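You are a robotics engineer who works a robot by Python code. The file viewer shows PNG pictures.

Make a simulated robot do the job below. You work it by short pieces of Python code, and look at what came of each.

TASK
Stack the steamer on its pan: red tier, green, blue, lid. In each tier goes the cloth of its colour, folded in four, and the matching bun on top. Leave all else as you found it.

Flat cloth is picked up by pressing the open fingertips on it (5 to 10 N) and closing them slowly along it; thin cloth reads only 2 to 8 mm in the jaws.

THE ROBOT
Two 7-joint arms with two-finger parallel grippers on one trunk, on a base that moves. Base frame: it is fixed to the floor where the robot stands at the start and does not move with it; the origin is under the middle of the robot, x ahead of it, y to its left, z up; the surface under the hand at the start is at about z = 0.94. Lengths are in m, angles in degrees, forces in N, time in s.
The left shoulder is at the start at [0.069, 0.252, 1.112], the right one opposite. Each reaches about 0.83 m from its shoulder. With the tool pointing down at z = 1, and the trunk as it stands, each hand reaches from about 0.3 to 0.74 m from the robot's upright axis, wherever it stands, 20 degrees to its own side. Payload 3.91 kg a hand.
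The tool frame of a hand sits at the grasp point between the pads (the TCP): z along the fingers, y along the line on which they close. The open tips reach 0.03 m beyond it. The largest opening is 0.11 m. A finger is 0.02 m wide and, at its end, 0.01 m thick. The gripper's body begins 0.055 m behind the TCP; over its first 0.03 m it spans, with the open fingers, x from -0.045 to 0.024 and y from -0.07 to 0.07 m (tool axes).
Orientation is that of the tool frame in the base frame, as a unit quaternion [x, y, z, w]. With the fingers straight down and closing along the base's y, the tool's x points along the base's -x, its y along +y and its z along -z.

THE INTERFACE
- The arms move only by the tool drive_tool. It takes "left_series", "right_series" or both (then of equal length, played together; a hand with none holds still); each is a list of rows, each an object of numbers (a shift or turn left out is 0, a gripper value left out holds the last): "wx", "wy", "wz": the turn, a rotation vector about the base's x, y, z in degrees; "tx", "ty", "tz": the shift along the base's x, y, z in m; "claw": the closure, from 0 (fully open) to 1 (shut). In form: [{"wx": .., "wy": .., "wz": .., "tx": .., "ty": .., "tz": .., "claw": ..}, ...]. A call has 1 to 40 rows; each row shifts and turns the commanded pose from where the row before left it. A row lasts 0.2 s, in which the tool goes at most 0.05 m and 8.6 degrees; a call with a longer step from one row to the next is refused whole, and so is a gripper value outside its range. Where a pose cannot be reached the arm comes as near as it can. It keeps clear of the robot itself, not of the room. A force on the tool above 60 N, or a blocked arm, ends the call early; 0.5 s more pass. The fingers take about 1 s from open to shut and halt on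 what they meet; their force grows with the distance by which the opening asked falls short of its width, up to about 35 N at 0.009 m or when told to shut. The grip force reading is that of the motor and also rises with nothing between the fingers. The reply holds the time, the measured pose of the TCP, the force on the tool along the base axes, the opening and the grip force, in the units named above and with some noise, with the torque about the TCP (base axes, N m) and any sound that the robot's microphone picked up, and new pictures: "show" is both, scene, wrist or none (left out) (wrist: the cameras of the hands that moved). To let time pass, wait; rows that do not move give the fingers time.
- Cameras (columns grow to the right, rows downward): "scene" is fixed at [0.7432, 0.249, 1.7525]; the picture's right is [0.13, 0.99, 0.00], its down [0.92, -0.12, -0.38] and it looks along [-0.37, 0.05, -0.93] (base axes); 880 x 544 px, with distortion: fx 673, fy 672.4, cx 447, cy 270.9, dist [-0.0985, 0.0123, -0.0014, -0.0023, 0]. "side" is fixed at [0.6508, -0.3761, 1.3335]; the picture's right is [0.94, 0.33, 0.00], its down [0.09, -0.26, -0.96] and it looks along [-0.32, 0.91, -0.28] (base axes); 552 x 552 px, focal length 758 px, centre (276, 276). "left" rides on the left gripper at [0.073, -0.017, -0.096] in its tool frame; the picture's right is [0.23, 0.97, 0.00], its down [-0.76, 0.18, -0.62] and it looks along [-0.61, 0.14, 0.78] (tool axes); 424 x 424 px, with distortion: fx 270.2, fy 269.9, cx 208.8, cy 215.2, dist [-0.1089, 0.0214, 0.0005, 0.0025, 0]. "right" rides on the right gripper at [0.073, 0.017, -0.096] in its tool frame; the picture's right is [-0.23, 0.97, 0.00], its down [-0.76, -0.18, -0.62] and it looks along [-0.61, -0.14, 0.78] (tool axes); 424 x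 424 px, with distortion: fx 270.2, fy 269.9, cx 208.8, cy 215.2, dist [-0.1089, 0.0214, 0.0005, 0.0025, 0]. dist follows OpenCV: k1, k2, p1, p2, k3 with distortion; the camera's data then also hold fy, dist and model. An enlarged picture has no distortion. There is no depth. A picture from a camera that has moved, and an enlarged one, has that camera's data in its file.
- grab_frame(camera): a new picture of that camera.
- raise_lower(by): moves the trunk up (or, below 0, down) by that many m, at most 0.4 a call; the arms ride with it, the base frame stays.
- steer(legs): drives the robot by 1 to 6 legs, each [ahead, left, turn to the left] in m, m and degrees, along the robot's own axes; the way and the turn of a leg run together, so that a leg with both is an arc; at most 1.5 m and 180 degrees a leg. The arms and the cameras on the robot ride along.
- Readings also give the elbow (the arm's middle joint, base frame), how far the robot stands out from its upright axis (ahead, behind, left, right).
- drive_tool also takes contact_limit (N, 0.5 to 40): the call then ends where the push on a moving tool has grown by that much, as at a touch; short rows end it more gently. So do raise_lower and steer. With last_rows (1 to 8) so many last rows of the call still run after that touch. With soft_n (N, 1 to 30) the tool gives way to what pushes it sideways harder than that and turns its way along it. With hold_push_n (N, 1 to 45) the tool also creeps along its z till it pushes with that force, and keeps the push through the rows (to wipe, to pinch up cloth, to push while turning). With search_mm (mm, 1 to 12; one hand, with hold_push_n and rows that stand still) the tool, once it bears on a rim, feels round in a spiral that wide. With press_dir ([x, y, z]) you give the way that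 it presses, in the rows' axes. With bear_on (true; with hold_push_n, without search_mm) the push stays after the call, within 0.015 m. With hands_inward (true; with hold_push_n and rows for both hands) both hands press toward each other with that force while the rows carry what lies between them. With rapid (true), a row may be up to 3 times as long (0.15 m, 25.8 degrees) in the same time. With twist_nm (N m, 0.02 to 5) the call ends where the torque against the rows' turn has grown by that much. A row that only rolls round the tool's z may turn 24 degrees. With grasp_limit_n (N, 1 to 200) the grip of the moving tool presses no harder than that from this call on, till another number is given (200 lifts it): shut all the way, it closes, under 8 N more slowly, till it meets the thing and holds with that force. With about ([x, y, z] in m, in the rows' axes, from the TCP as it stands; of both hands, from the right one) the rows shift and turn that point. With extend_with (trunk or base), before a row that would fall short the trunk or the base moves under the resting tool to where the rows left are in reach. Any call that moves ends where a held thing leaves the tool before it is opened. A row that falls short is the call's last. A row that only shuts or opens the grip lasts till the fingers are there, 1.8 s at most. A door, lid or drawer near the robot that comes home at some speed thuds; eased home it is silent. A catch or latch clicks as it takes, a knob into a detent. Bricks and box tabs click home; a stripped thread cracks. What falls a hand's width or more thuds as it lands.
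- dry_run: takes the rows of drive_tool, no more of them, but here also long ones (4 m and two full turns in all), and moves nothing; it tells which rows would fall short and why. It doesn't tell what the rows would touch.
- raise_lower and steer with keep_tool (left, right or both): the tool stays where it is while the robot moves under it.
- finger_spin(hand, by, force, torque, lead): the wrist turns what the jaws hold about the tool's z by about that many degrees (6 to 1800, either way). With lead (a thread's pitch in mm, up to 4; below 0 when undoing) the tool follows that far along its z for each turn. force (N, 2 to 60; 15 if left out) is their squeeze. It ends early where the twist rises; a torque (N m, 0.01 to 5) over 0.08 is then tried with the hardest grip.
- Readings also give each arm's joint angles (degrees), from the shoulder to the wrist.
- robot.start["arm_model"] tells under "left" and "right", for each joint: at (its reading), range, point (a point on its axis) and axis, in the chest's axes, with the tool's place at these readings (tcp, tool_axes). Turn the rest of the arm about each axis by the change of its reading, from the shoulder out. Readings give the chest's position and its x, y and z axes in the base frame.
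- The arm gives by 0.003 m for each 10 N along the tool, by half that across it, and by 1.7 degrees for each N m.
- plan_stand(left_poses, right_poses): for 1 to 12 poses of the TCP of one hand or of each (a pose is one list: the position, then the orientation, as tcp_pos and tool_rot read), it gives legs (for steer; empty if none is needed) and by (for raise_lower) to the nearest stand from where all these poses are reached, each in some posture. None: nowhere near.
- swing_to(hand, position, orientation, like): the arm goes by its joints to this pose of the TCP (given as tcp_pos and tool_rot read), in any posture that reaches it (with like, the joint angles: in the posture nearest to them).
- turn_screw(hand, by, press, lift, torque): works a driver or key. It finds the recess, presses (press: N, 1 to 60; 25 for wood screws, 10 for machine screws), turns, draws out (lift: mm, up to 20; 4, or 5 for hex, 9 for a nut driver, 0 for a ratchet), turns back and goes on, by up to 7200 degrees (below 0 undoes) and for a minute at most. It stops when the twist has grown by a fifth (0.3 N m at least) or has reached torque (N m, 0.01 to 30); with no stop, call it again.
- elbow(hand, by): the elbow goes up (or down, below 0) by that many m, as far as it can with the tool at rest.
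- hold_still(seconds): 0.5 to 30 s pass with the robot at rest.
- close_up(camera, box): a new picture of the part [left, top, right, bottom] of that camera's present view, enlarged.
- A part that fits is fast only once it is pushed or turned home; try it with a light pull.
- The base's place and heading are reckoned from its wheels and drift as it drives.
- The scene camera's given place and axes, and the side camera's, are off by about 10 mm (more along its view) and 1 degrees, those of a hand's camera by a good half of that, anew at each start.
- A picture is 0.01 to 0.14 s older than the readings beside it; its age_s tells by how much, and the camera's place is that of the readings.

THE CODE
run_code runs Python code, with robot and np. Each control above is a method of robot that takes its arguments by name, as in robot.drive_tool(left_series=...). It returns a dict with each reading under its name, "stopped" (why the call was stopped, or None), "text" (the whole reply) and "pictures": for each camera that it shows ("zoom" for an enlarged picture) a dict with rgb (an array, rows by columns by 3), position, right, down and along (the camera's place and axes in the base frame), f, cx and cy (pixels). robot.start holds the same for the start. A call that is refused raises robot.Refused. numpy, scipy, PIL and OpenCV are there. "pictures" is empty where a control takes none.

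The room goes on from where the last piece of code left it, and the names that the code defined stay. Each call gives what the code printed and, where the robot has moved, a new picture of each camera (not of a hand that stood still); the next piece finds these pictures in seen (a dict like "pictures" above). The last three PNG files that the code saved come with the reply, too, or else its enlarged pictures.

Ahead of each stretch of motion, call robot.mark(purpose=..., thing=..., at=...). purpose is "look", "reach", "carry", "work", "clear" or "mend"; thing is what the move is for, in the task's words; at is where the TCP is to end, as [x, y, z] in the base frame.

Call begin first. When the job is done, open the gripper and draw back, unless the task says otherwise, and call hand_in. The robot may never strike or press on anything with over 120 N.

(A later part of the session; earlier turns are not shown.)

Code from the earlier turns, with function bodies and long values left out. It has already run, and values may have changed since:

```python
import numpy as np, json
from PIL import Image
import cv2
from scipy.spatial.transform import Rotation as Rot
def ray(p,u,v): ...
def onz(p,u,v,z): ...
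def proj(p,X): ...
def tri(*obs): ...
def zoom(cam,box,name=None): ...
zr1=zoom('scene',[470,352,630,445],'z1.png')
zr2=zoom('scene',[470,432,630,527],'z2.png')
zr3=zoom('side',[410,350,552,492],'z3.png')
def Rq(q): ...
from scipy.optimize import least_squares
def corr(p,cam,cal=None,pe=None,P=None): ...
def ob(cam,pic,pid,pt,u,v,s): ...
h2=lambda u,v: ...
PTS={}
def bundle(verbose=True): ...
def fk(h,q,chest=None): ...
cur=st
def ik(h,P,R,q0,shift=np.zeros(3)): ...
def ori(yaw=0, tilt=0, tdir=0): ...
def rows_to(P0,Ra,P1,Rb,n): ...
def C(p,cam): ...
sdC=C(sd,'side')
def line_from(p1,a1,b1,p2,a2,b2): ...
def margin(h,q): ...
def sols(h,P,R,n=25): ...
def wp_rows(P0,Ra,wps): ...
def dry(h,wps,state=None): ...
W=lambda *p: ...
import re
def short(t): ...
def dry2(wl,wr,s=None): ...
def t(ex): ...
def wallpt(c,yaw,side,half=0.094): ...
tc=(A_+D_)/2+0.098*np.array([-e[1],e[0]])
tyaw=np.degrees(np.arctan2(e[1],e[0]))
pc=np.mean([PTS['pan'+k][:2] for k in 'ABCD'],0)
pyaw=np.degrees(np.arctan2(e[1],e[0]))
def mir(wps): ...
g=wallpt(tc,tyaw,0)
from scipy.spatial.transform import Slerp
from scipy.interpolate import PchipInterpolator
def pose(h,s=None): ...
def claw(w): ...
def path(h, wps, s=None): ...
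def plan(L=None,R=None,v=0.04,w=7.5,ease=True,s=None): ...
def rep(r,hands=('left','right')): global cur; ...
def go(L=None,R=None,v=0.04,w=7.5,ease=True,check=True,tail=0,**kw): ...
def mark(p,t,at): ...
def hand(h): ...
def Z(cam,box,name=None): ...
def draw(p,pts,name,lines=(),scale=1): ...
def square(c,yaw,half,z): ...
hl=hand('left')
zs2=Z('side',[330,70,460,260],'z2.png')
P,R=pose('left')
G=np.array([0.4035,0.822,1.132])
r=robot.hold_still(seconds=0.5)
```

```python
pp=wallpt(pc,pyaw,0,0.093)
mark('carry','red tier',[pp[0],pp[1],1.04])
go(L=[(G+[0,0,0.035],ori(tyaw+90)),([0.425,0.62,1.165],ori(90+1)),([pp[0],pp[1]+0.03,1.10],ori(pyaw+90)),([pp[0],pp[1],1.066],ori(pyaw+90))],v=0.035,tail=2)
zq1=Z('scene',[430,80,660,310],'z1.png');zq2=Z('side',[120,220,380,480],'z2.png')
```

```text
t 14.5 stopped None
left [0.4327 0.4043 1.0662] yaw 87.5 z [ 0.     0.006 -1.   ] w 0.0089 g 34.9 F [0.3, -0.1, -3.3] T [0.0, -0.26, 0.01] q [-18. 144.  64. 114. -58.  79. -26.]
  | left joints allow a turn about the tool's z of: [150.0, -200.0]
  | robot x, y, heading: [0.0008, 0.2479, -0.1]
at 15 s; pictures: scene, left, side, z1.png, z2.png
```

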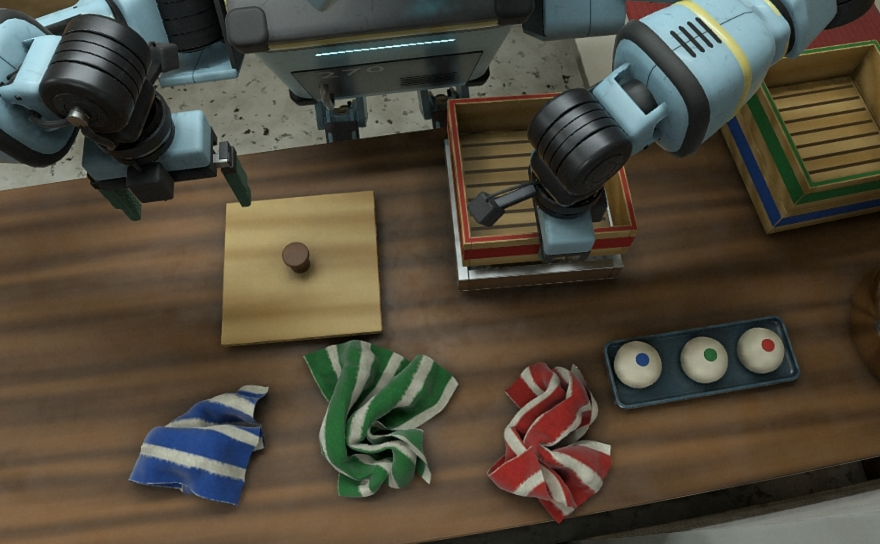

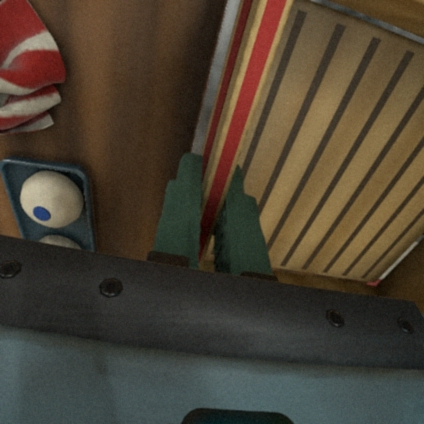

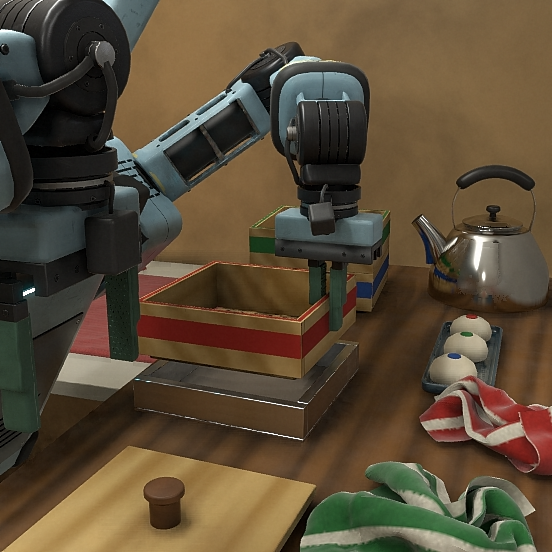

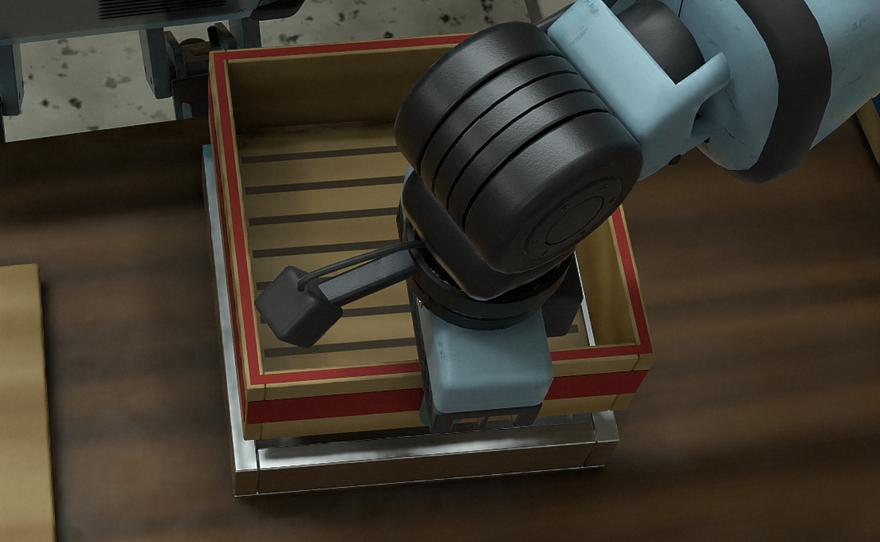

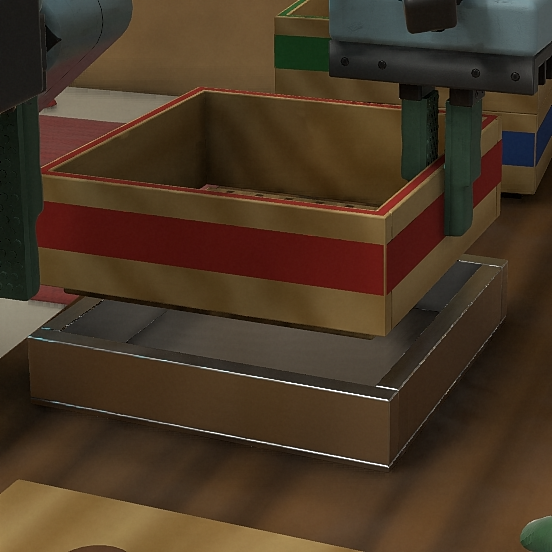

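```python
CORN=dict(A=(-1,-1),B=(-1,1),C=(1,1),D=(1,-1))
def fitbox(obs,x0,half=None,H=None,level=False):
    # obs: (pic,corner,top(1/0),u,v); x: cx,cy,ztop,rx,ry,yaw,half,H
    def pts(x,c,t):
        R=Rot.from_euler('xyz',x[3:6],degrees=True).as_matrix();s=CORN[c]
        return x[:3]+R@np.array([s[0]*x[6],s[1]*x[6],0 if t else -x[7]])
    def f(x):
        r=[(proj(p,pts(x,c,t))[0]-[u,v]) for p,c,t,u,v in obs]
        ex=[(x[6]-half)*1e5 if half else 0,(x[7]-H)*1e5 if H else (x[7]-0.05)*1]+list(x[3:5]*(100 if level else 0.1))
        return np.r_[np.concatenate(r),ex]
    s=least_squares(f,np.array(x0,float));print('fit',s.x,'rms',np.sqrt(np.mean(s.fun**2)).round(2));return s.x
xt=fitbox([(zq1,'A',1,209,52),(zq1,'D',1,244,386),(zq1,'C',1,653,353),(zq1,'D',0,245,439),(zq1,'C',0,627,409),(zq2,'B',1,203,86),(zq2,'D',1,386,213),(zq2,'C',1,500,117),(zq2,'D',0,387,337),(zq2,'C',0,499,215)],[.34,.41,1.07,0,0,-2.6,.098,.06])
xp=fitbox([(zq1,'A',1,202,145),(zq1,'D',1,234,472),(zq1,'C',1,619,440),(zq1,'D',0,234,497),(zq1,'C',0,605,466),(zq2,'A',1,27,336),(zq2,'D',1,393,400),(zq2,'C',1,507,262),(zq2,'D',0,390,468),(zq2,'A',0,31,398)],[.34,.41,.98,0,0,-2.6,.1,.04])
```

```text
fit [ 0.3395  0.4083  1.0736 -0.262  -0.6634 -2.6121  0.0976  0.0617] rms 1.8
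fit [ 0.3401  0.4081  0.9825 -0.1767  0.2898 -2.512   0.1024  0.0359] rms 0.81
at 15 s; pictures: none, as the robot has not moved
```

```python
P,R=pose('left')
R2=Rot.from_euler('y',0.7,degrees=True).as_matrix()@R
r=go(L=[(P+[0.0005,0,-0.034],R2)],v=0.006,contact_limit=6)
r=robot.hold_still(seconds=0.5);rep(r,['left'])
zq2=Z('side',[120,220,380,480],'z2.png')
```

```text
t 16.8 stopped stopped in row 7 (left hand): the force on the tool changed by as much as was asked; the commanded pose now lies on the row's line, as far along as the tool got
left [0.4338 0.4044 1.0368] yaw 87.4 z [-0.015  0.01  -1.   ] w 0.0089 g 35.2 F [0.1, 0.0, -2.1] T [0.07, -0.35, -0.02] q [-23. 144.  65. 115. -62.  79. -24.]
  | left joints allow a turn about the tool's z of: [150.0, -200.0]
  | robot x, y, heading: [0.0009, 0.2479, -0.1]
  | stopped in row 7 (left hand): the force on the tool changed by as much as was asked; the commanded pose now lies on the row's line, as far along as the tool got
t 17.3 stopped None
left [0.4337 0.4043 1.0369] yaw 87.4 z [-0.015  0.01  -1.   ] w 0.0089 g 35.0 F [0.4, 0.4, -2.0] T [0.09, -0.33, -0.02] q [-23. 144.  65. 115. -62.  79. -24.]
  | robot x, y, heading: [0.0008, 0.2479, -0.1]
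at 17 s; pictures: scene, left, side, z2.png
```

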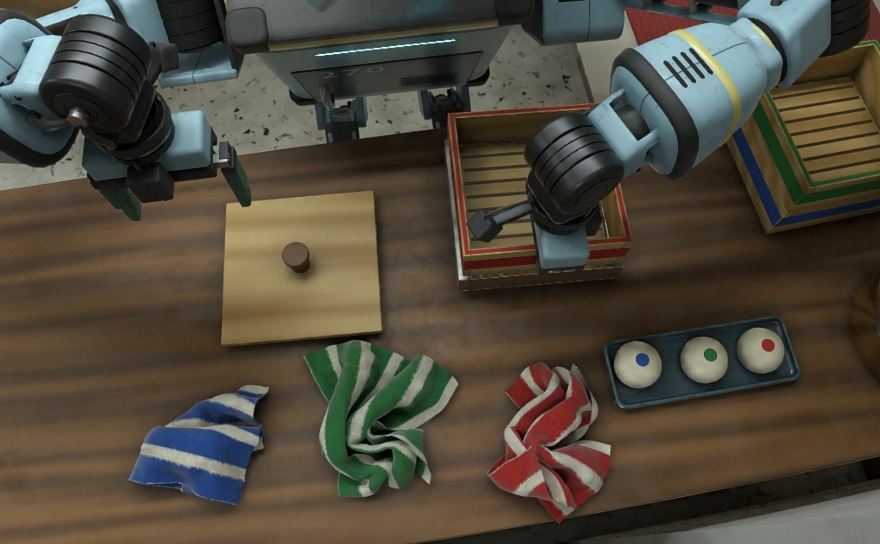

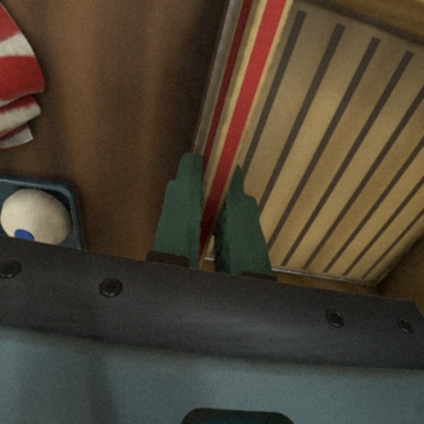

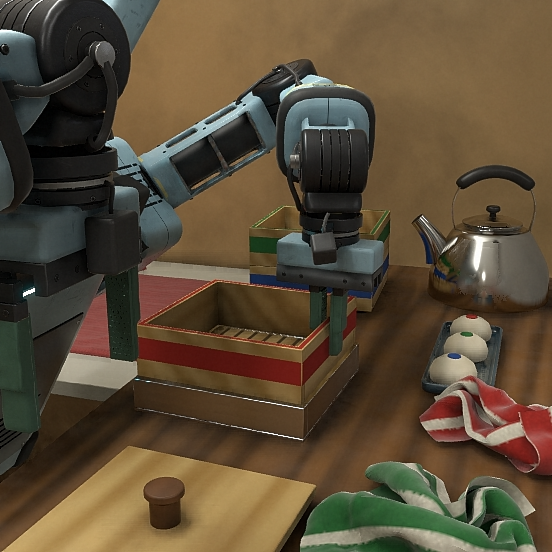

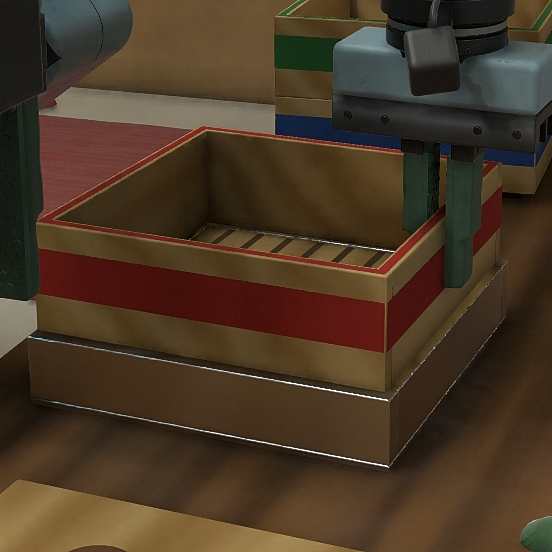

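```python
P,R=pose('left')
mark('clear','red tier',P+[0.04,0,0.085])
r=robot.drive_tool(left_series=[dict(claw=claw(0.035))])
cur=r
go(L=[(P+[0,0,0.05],ori(pyaw+90)),(P+[0.045,-0.01,0.085],ori(pyaw+90))],v=0.04)
hl1=hand('left');PL1=pose('left')
zl=Z('left',[0,0,212,212],'z1.png')
print(proj(zl,[PTS['W1'],PTS['R1'],PTS['R2']]))
q0=np.array(cur['left_joint angles'])
def showpath(h,q0,q1,n=9):
    for s in np.linspace(0,1,n):
        P,T,pts,_=fk(h,q0+(q1-q0)*s);print('%.2f'%s,P,T[:,2].round(2),pts[3])
q1,e,a=ik('left',np.array([.55,.45,1.12]),ori(60),np.array([142,35,-100,92,-71,79,-70.]));print(q0,q1,e,a)
showpath('left',q0,q1)
```

```text
t 19.2 stopped None
left [0.4783 0.3948 1.1226] yaw 87.6 z [-0.003 -0.006 -1.   ] w 0.0348 g 0.1 F [-0.2, 0.0, 0.1] T [-0.01, -0.03, 0.01] q [-29. 147.  82.  98. -62.  96. -28.]
  | left joints allow a turn about the tool's z of: [140.0, -200.0]
  | robot x, y, heading: [0.0008, 0.2479, -0.1]
[[270.7647 256.2795]
 [232.68    46.8243]
 [  3.6286  47.6675]]
[-29.4 146.7  82.5  97.6 -62.2  96.4 -28.1] [ 148.9578   33.2191 -102.1278   82.3995  -65.874    98.1311  -71.6788] 8.061698685888698e-05 1.6628226232570435e-05
0.00 [0.4784 0.3947 1.1229] [-0.   -0.01 -1.  ] [0.3232 0.6577 1.2636]
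0.12 [0.4906 0.5607 1.1783] [ 0.12  0.07 -0.99] [0.2264 0.7279 1.3005]
0.25 [0.4495 0.7044 1.1901] [ 0.18 -0.01 -0.98] [0.1354 0.7847 1.275 ]
0.38 [0.413  0.7837 1.1396] [ 0.22 -0.21 -0.95] [0.0866 0.8213 1.2034]
0.50 [0.4241 0.7798 1.0667] [ 0.2  -0.44 -0.88] [0.0991 0.833  1.1227]
0.62 [0.4738 0.7048 1.0247] [ 0.1  -0.59 -0.8 ] [0.1642 0.8187 1.0738]
0.75 [0.5214 0.5957 1.0313] [-0.05 -0.57 -0.82] [0.2495 0.7809 1.0833]
0.88 [0.5436 0.4987 1.0677] [-0.11 -0.36 -0.93] [0.3146 0.7249 1.1513]
1.00 [0.55 0.45 1.12] [ 0. -0. -1.] [0.3285 0.6576 1.2544]
at 19 s; pictures: scene, left, side, z1.png
```

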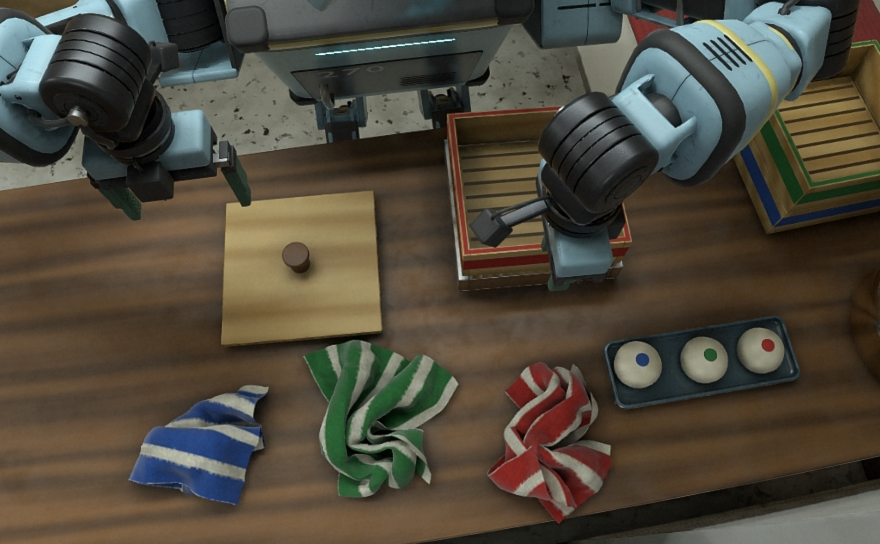

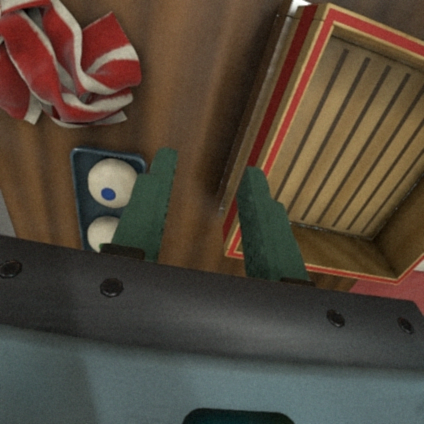

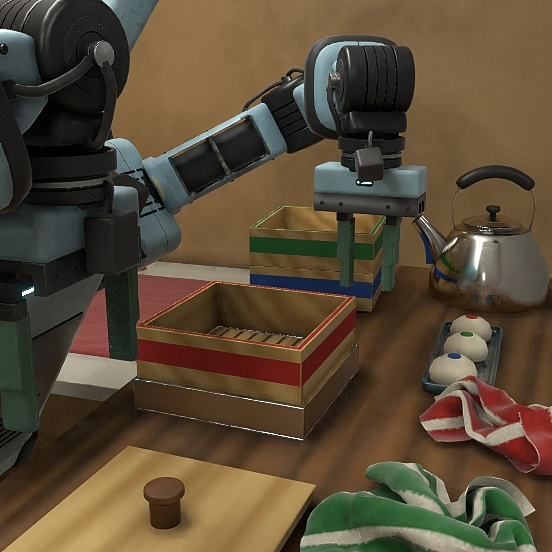

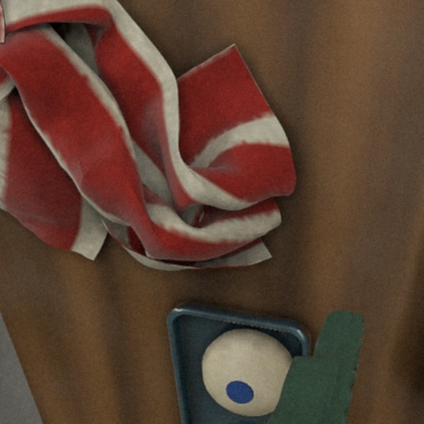

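```python
zr1C,zr2C,zr3C=C(zr1,'scene'),C(zr2,'scene'),C(zr3,'side')
print('R1',tri((zr1C,188,226),(zr3C,103,355),(zl,235,44)))
print('edge r/w',tri((zr1C,272,140),(zr3C,68,313),(zl,276,115)))
print('edge w/r',tri((zr1C,319,93),(zr3C,42,280),(zl,288,146)))
print('red edge',onz(zr1C,273,322,0.948),onz(zl,178,78,0.948),onz(zr3C,240,348,0.948))
print('W1',tri((zr1C,561,76),(zr3C,93,182),(zl,272,259)))
print('W2',tri((zr2C,764,81),(zl,95,260)))
for z in (0.97,0.98,0.99): print('overhang',z,onz(zr1C,400,240,z),onz(zl,181,170,z))
```

```text
R1 (array([0.5713, 0.3372, 0.9496]), [0.0017739238810474812, 0.001883392223142993, 0.0006049378725789731])
edge r/w (array([0.5556, 0.36  , 0.948 ]), [0.0005584098444986025, 0.001315976379088152, 0.0016466651916460778])
edge w/r (array([0.5477, 0.3713, 0.9516]), [0.00027574453832641813, 0.00022747061317432427, 0.0004594511658646833])
red edge [0.596  0.3528 0.948 ] [0.5982 0.3542 0.948 ] [0.603  0.3564 0.948 ]
W1 (array([0.5533, 0.4246, 0.959 ]), [0.0007118519727245712, 0.0005480601728085616, 0.0007608665754487646])
W2 (array([0.6539, 0.4501, 0.9483]), [0.0003946100099103961, 0.0003946100099102548])
overhang 0.97 [0.5864 0.3799 0.97  ] [0.5922 0.3873 0.97  ]
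overhang 0.98 [0.5884 0.3781 0.98  ] [0.5881 0.3848 0.98  ]
overhang 0.99 [0.5904 0.3764 0.99  ] [0.5841 0.3822 0.99  ]
at 19 s; pictures: none, as the robot has not moved
```

```python
c1=np.array([0.5713,0.3372,0]);es=np.array([-0.569,0.822,0]);et=np.array([0.822,0.569,0])
for tilt in (0,3,5,8,10):
    Rg=ori(34.7,tilt,34.7);tip=c1+0.021*es+0.008*et+[0,0,0.944];Pg=tip-Rg[:,2]*0.03
    wl=[([0.51,0.56,1.12],ori(45))]*3
    wr=[([0.47,0.22,1.1],ori(20)),(Pg+[0,0,0.04],Rg),(Pg,Rg)]
    print(tilt,Pg,short(dry2(wl,wr)))
```

```text
0 [0.5659 0.359  0.974 ]  row 2, 3 (row 2: the arm would meet the robot's body; short by 0.019 m and 1.0 degrees; no clear posture reaches the last pose from here; it does wit
3 [0.5646 0.3581 0.974 ]  row 2 (row 2: the arm would meet the robot's body; short by 0.006 m and 0.0 degrees; the last pose is in reach with the trunk moved by 0.05 m
5 [0.5638 0.3575 0.9739] ok
8 [0.5625 0.3566 0.9737] ok
10 [0.5616 0.356  0.9735] ok
at 19 s; pictures: scene, side
```

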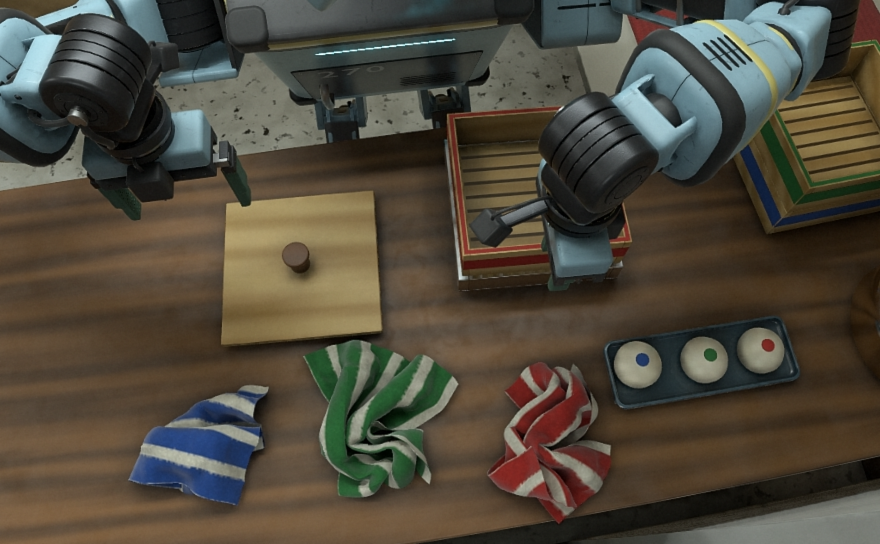

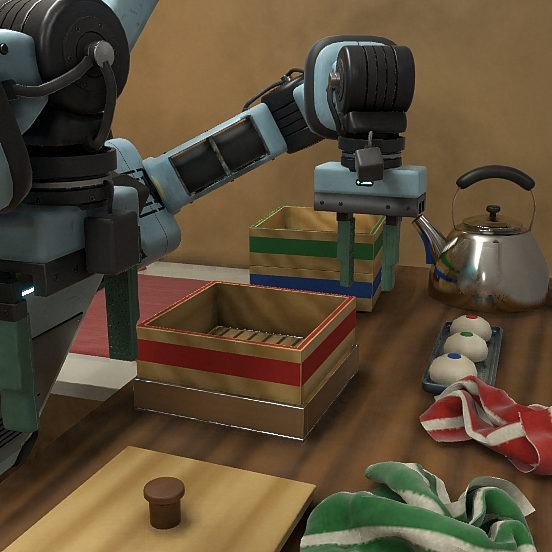

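```python
Rg=ori(34.7,6,34.7);tip=c1+0.021*es+0.009*et+[0,0,0.944];Pg=tip-Rg[:,2]*0.03
mark('reach','red cloth',Pg)
go(L=[([0.50,0.50,1.115],ori(55)),([0.51,0.55,1.105],ori(20)),([0.51,0.555,1.10],ori(10))],R=[([0.47,0.21,1.10],ori(18),0.031),(Pg+[-0.012,-0.015,0.055],Rg,0.031),(Pg+[-0.002,-0.001,0.022],Rg,0.031)])
hr=hand('right')
def fingers(h,w=None):
    P,R=pose(h);w=cur[h+'_gripper_width'] if w is None else w
    return [[P+R@np.array([x,s*y,0.03]) for x,y in ((-.01,w/2),(.01,w/2),(.01,w/2+.01),(-.01,w/2+.01),(-.01,w/2))] for s in(1,-1)]
zr_=Z('right',[110,70,310,270]);draw(zr_,[c1+[0,0,0.9496],[0.5556,0.36,0.948],[0.5477,0.3713,0.9516]],'z1.png',fingers('right'),2)
zs_=Z('side',[380,330,510,460]);draw(zs_,[],'z2.png',fingers('right'))
```

```text
t 22.3 stopped None
left [0.5105 0.5548 1.0995] yaw 9.8 z [-0.     0.002 -1.   ] w 0.0348 g 0.0 F [-0.1, 0.0, 0.0] T [0.0, -0.01, 0.0] q [ -31.  129.   79.   95.  -70.  101. -126.]
right [0.5626 0.357  0.9948] yaw 34.7 z [ 0.083  0.062 -0.995] w 0.0305 g 0.1 F [-0.1, -0.2, -0.2] T [0.04, 0.0, 0.01] q [128. -10. -91.  55.  96. -88.  30.]
  | left joints allow a turn about the tool's z of: [40.0, -310.0]
  | right joints allow a turn about the tool's z of: [140.0, -200.0]
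  | robot x, y, heading: [0.0009, 0.2479, -0.1]
at 22 s; pictures: scene, right, left, side, z1.png, z2.png
```

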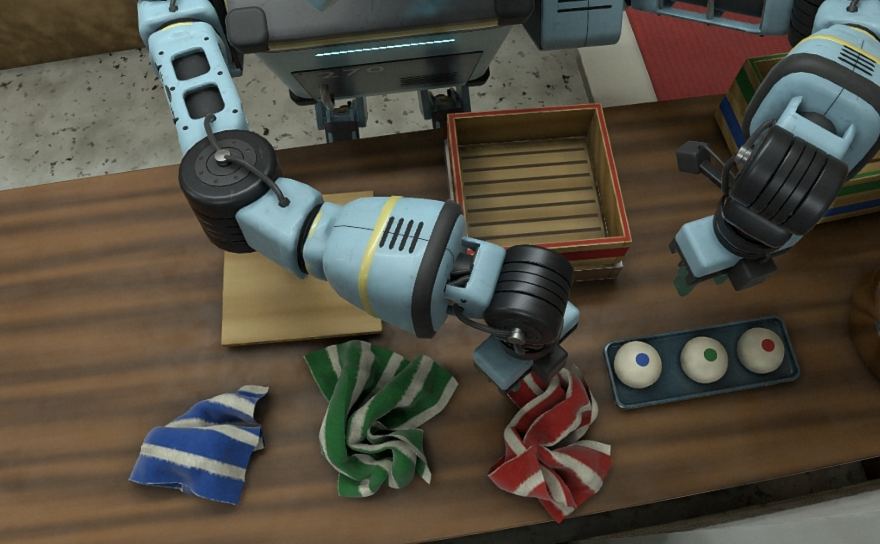

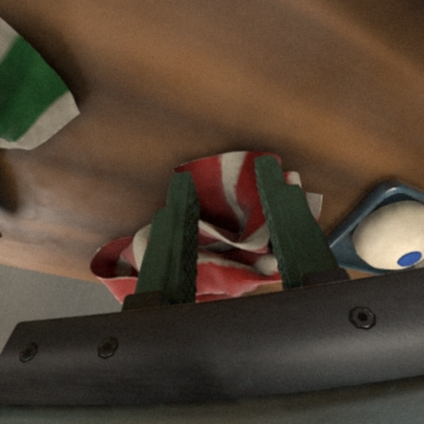

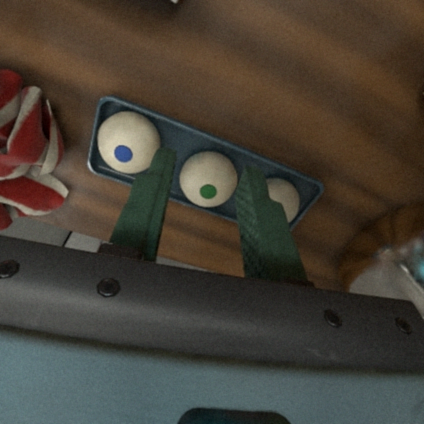

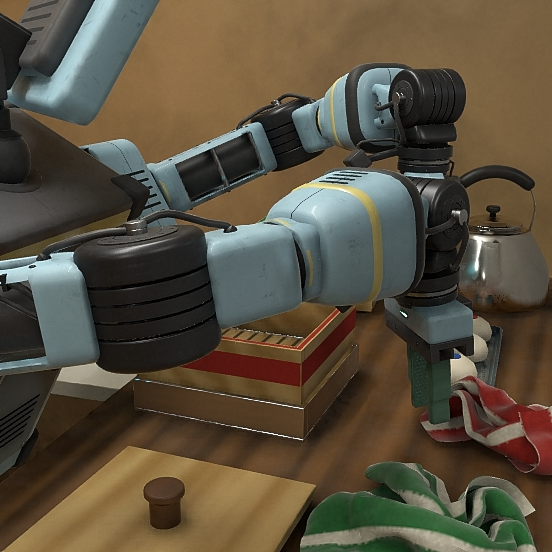

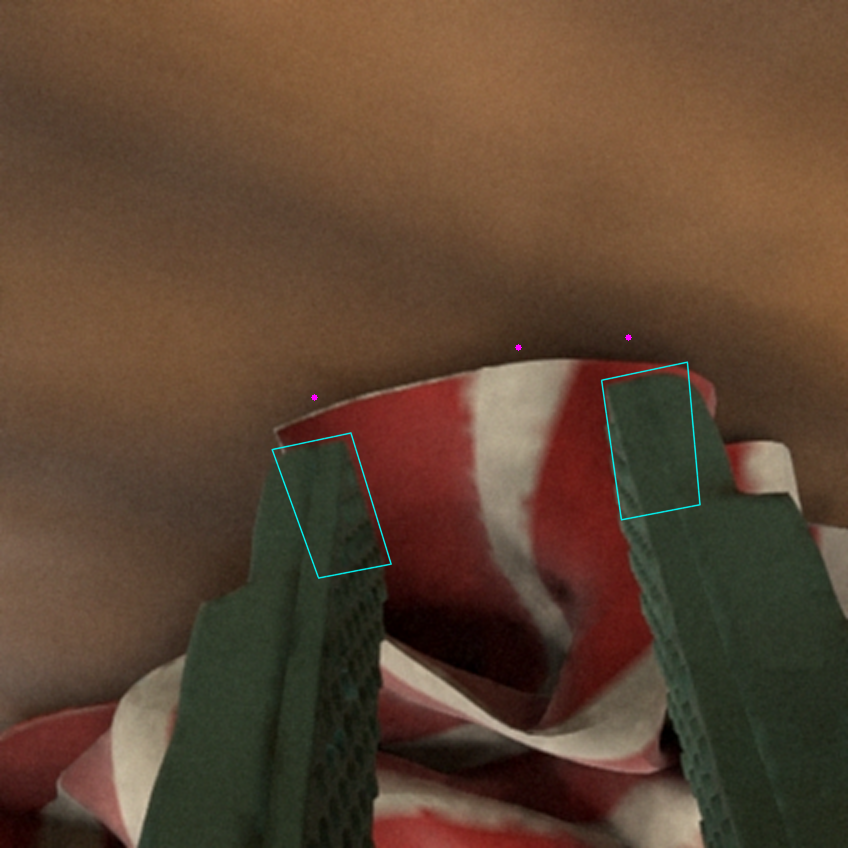

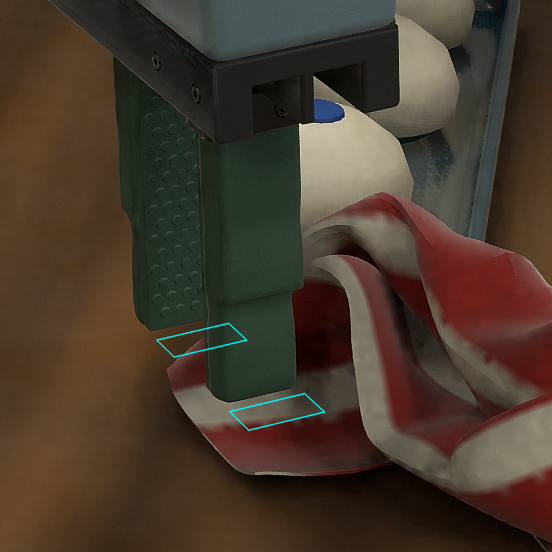

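```python
def toolerr(h,hobs=(),fobs=()):
    # hobs: (handpic,worldpoint,u,v) ; fobs: (fixedpic,localpoint,u,v); true = told + e
    P,R=pose(h)
    def f(e):
        r=[(proj(p,np.array(X)-e)[0]-[u,v])/p['f']*np.linalg.norm(np.array(X)-p['position']) for p,X,u,v in hobs]
        r+=[(proj(p,P+e+R@np.array(l))[0]-[u,v])/p['f']*np.linalg.norm(P-p['position']) for p,l,u,v in fobs]
        return np.r_[np.concatenate(r),e*0.02]
    s=least_squares(f,np.zeros(3),x_scale=0.01);print('e',s.x,'res mm',(s.fun[:-3]*1000).round(1));return s.x
w=cur['right_gripper_width']
eR=toolerr('right',[(zr_,[0.5713,0.3372,0.9496],*h2(274,430)),(zr_,[0.5556,0.36,0.948],*h2(470,372)),(zr_,[0.5477,0.3713,0.9516],*h2(584,360))],[(zs_,[0,-w/2-0.009,0.03],260,395),(zs_,[0.009,w/2,0.03],149,331)])
```

```text
e [-0.0074  0.003   0.0035] res mm [ 0.5 -1.5  0.3 -0.1 -1.   0.4 -1.1  0.1  0.4  0.7]
at 22 s; pictures: none, as the robot has not moved
```

```python
Pc=Pg-eR
mark('reach','red cloth',Pc)
r=go(R=[(Pc+[0,0,0.012],Rg),(Pc+[0,0,-0.006],Rg)],v=0.005,contact_limit=4,check=False)
zr_=Z('right',[110,70,310,270],'z1.png');zs_=Z('side',[380,330,510,460],'z2.png')
```

```text
t 24.4 stopped stopped in row 8 (right hand): the force on the tool changed by as much as was asked; the commanded pose now lies on the row's line, as far along as the tool got
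right [0.5712 0.3544 0.9706] yaw 34.6 z [ 0.085  0.058 -0.995] w 0.0305 g 0.0 F [0.0, 0.6, 0.7] T [-0.1, -0.01, -0.01] q [125. -10. -91.  54.  94. -86.  29.]
  | right joints allow a turn about the tool's z of: [140.0, -200.0]
  | robot x, y, heading: [0.0009, 0.2479, -0.1]
  | stopped in row 8 (right hand): the force on the tool changed by as much as was asked; the commanded pose now lies on the row's line, as far along as the tool got
at 25 s; pictures: scene, right, side, z1.png, z2.png
```

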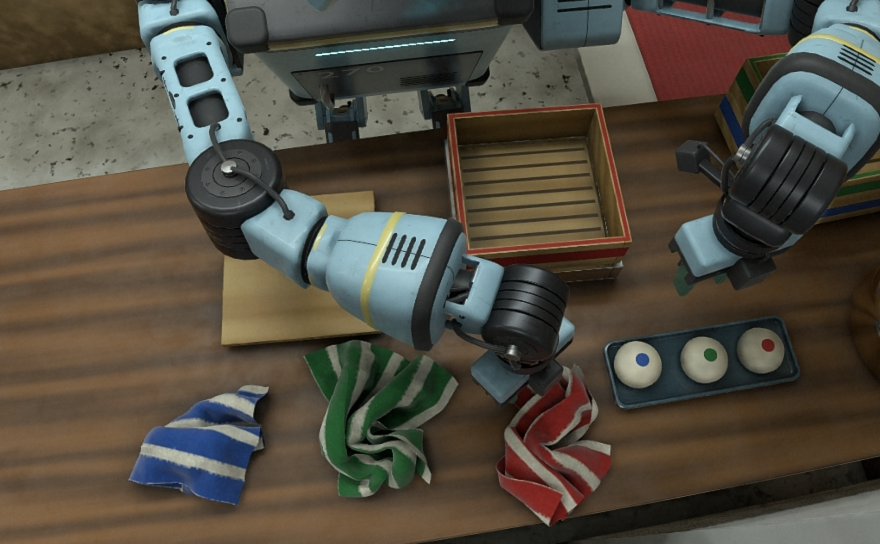

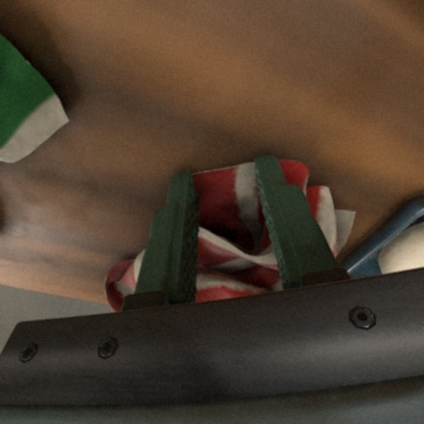

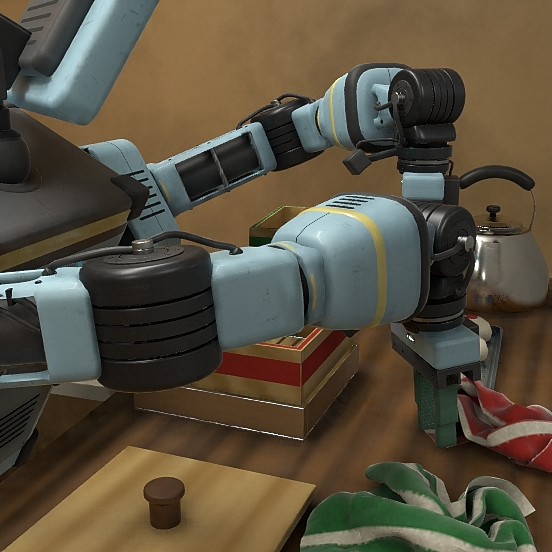

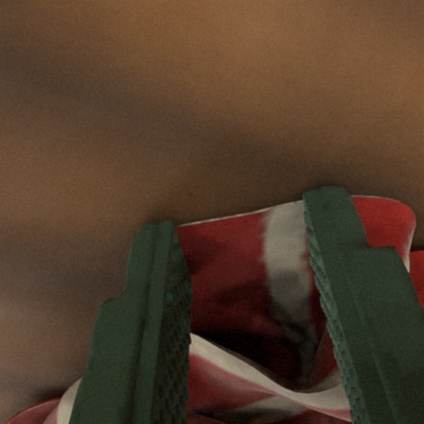

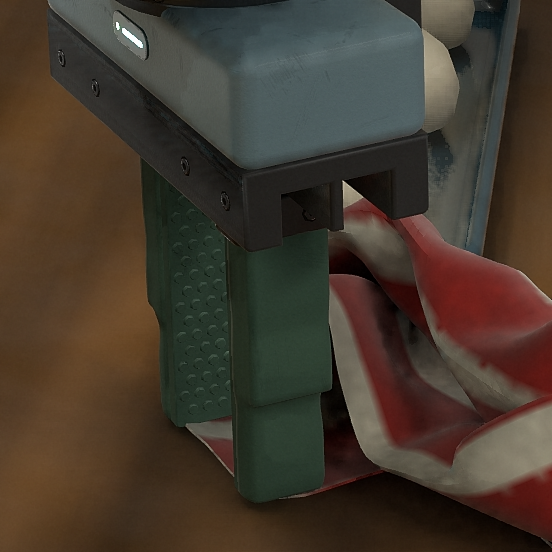

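```python
def pinch(h,n=8,f=7,pre=2,**kw):
    w0=cur[h+'_gripper_width']
    rows=[dict(tz=0.0) for _ in range(pre)]+[dict(claw=claw(w0*(1-(i+1)/n))) for i in range(n)]
    r=robot.drive_tool(**{h+'_series':rows},hold_push_n=f,**kw);rep(r,[h]);return r
mark('work','red cloth',pose('right')[0])
pinch('right',n=6)
zr_=Z('right',[110,70,310,270],'z1.png');zs_=Z('side',[380,330,510,460],'z2.png')
```

```text
t 27.5 stopped None
right [0.572  0.3548 0.9706] yaw 34.8 z [ 0.09   0.06  -0.994] w 0.0016 g 34.7 F [0.4, 0.5, 7.6] T [-0.04, 0.01, 0.0] q [125. -10. -91.  53.  93. -86.  28.]
  | right joints allow a turn about the tool's z of: [140.0, -200.0]
  | robot x, y, heading: [0.0008, 0.2479, -0.1]
at 28 s; pictures: scene, right, side, z1.png, z2.png
```

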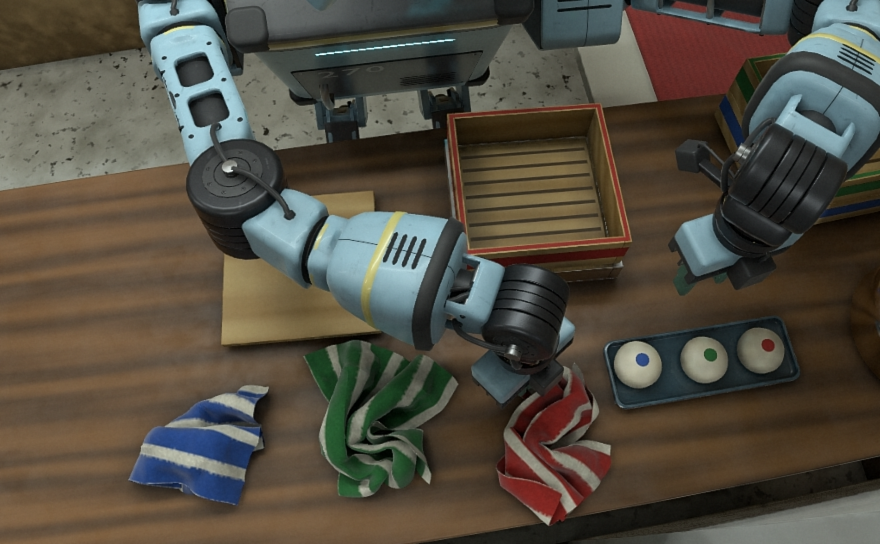

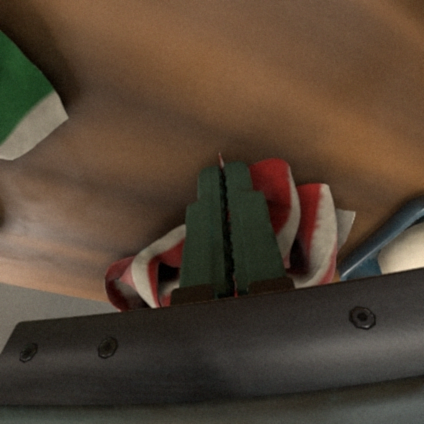

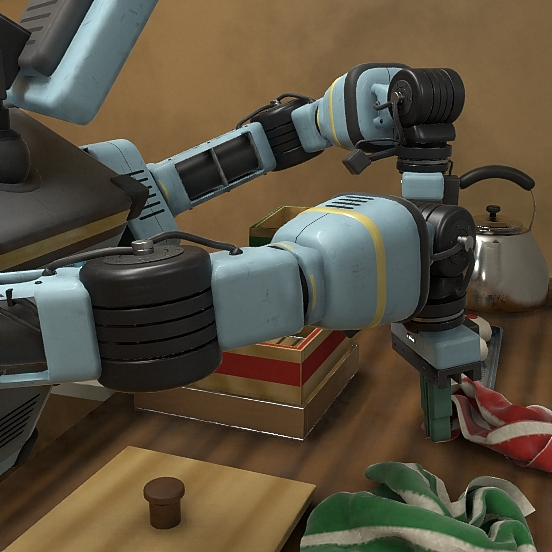

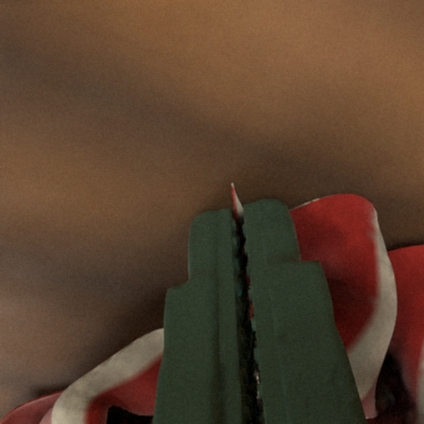

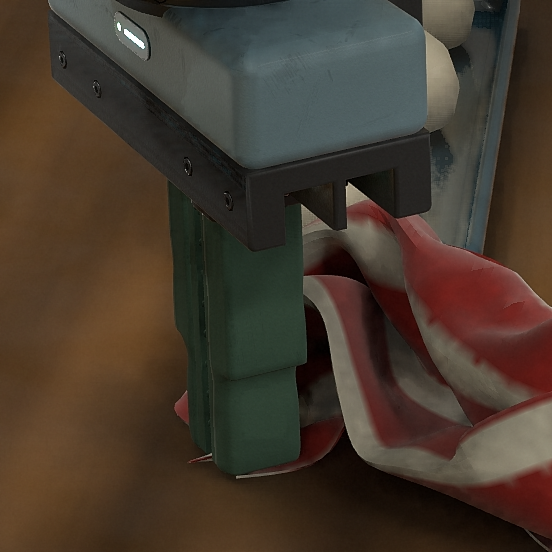

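```python
P,R=pose('right')
mark('work','red cloth',[0.515,0.26,1.07])
go(R=[(P+[-0.004,-0.006,0.025],Rg),([0.54,0.305,1.045],ori(15,3,35)),([0.515,0.26,1.07],ori(0))],v=0.018,tail=2)
zl=Z('left',[0,40,212,252],'z1.png');zs_=Z('side',[352,290,552,490],'z2.png');zc_=Z('scene',[450,300,650,530],'z3.png')
```

```text
t 30.1 stopped None
right [0.515  0.26   1.0664] yaw -0.1 z [-0.002 -0.006 -1.   ] w 0.0016 g 34.9 F [-0.1, 0.3, -0.6] T [-0.04, -0.01, 0.02] q [134.   7. -86.  77. 103. -99.  72.]
  | right joints allow a turn about the tool's z of: [100.0, -240.0]
  | robot x, y, heading: [0.0008, 0.2479, -0.1]
at 30 s; pictures: scene, right, side, z1.png, z2.png, z3.png
```

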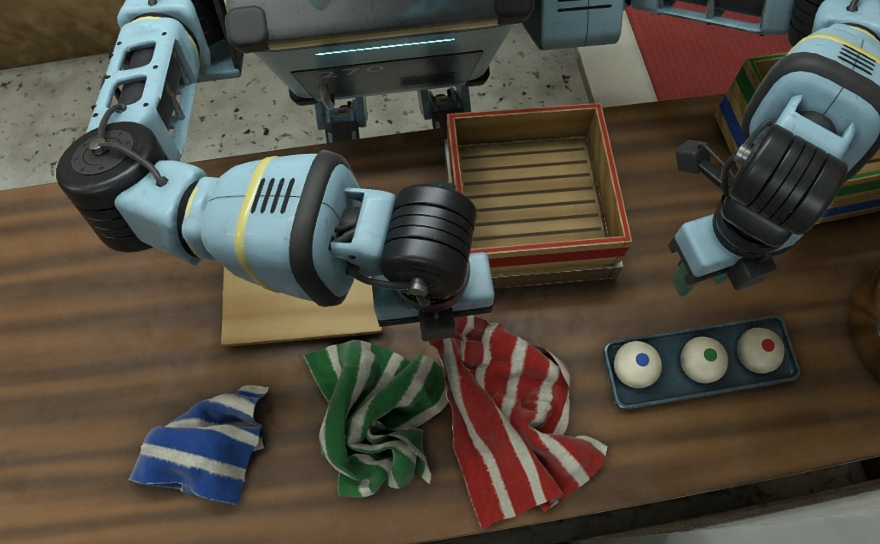

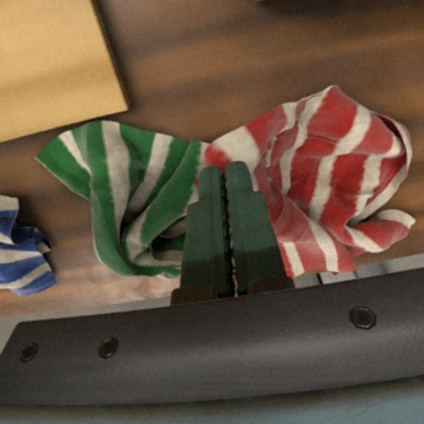

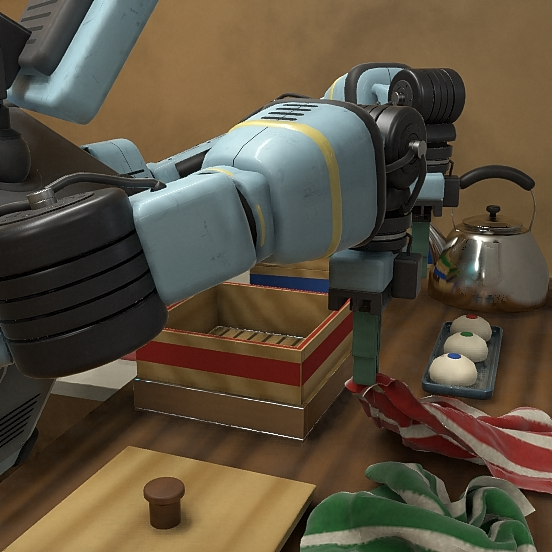

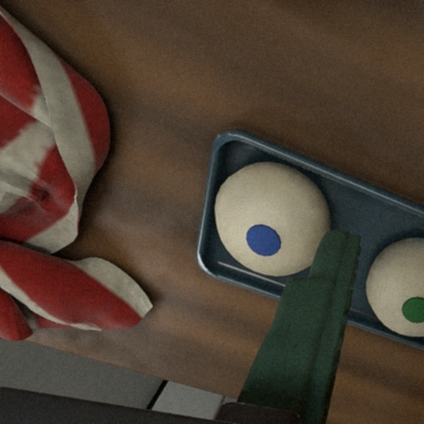

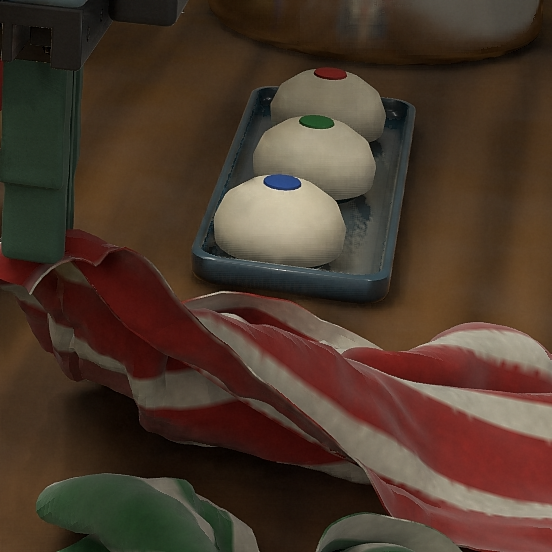

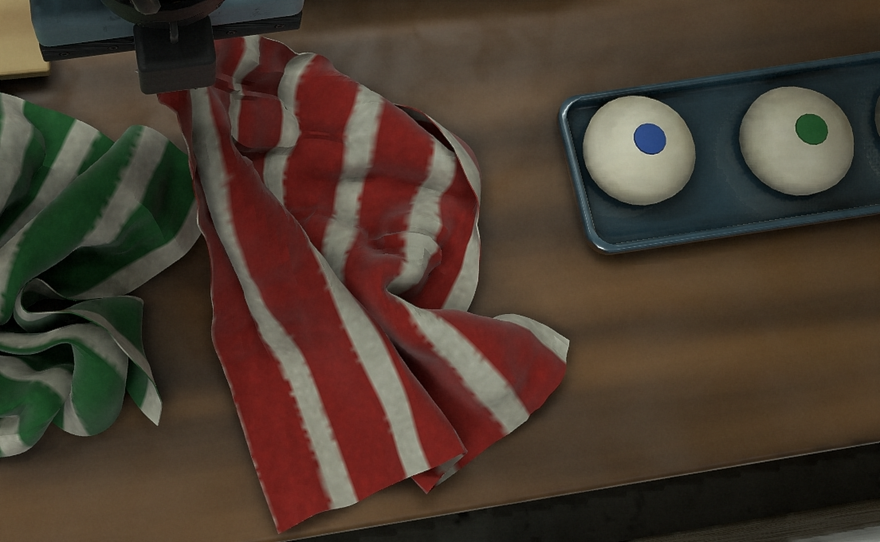

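```python
za=Z('scene',[505,325,595,425],'z1.png');zb_=Z('right',[310,70,424,200],'z2.png');zc_=Z('side',[390,370,490,440],'z3.png')
```

```text
at 30 s; pictures: z1.png, z2.png, z3.png
```

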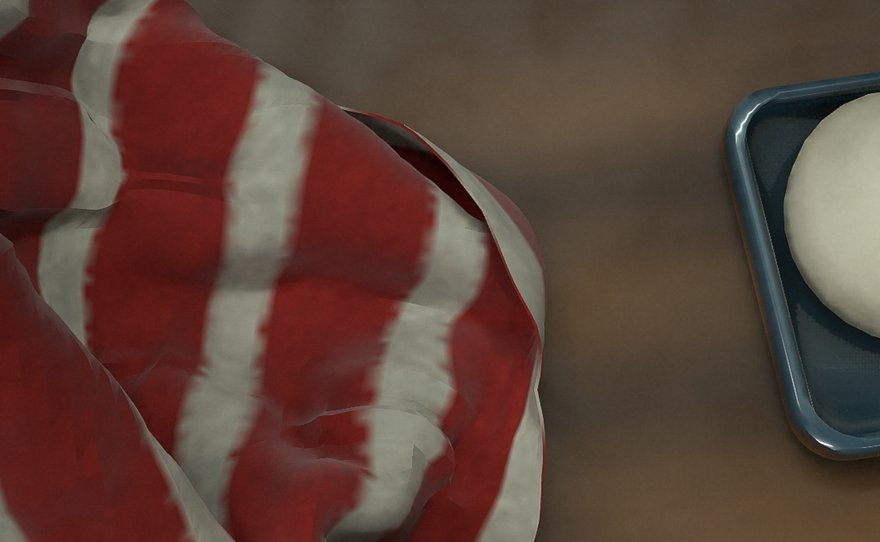

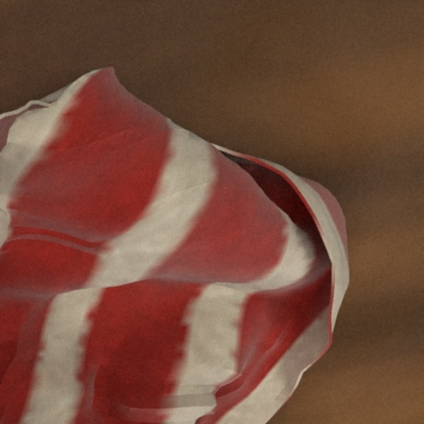

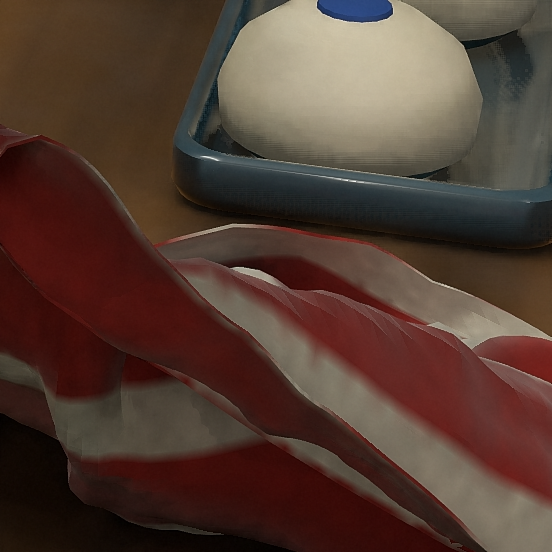

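```python
mark('work','red cloth',[0.495,0.222,1.145])
go(R=[([0.495,0.222,1.145],ori(0,20,90))],v=0.018,tail=2)
za=Z('scene',[420,270,630,500],'z1.png');zc_=Z('side',[330,300,530,500],'z2.png');zl=Z('left',[0,0,212,212],'z3.png')
```

```text
t 32.0 stopped None
right [0.4946 0.2224 1.1447] yaw -0.0 z [-0.002  0.347 -0.938] w 0.0016 g 34.9 F [0.4, 0.5, -0.4] T [-0.06, 0.05, 0.04] q [134.  22. -74.  88. 111. -92.  72.]
  | right joints allow a turn about the tool's z of: [120.0, -240.0]
  | robot x, y, heading: [0.0008, 0.2479, -0.1]
at 32 s; pictures: scene, right, side, z1.png, z2.png, z3.png
```

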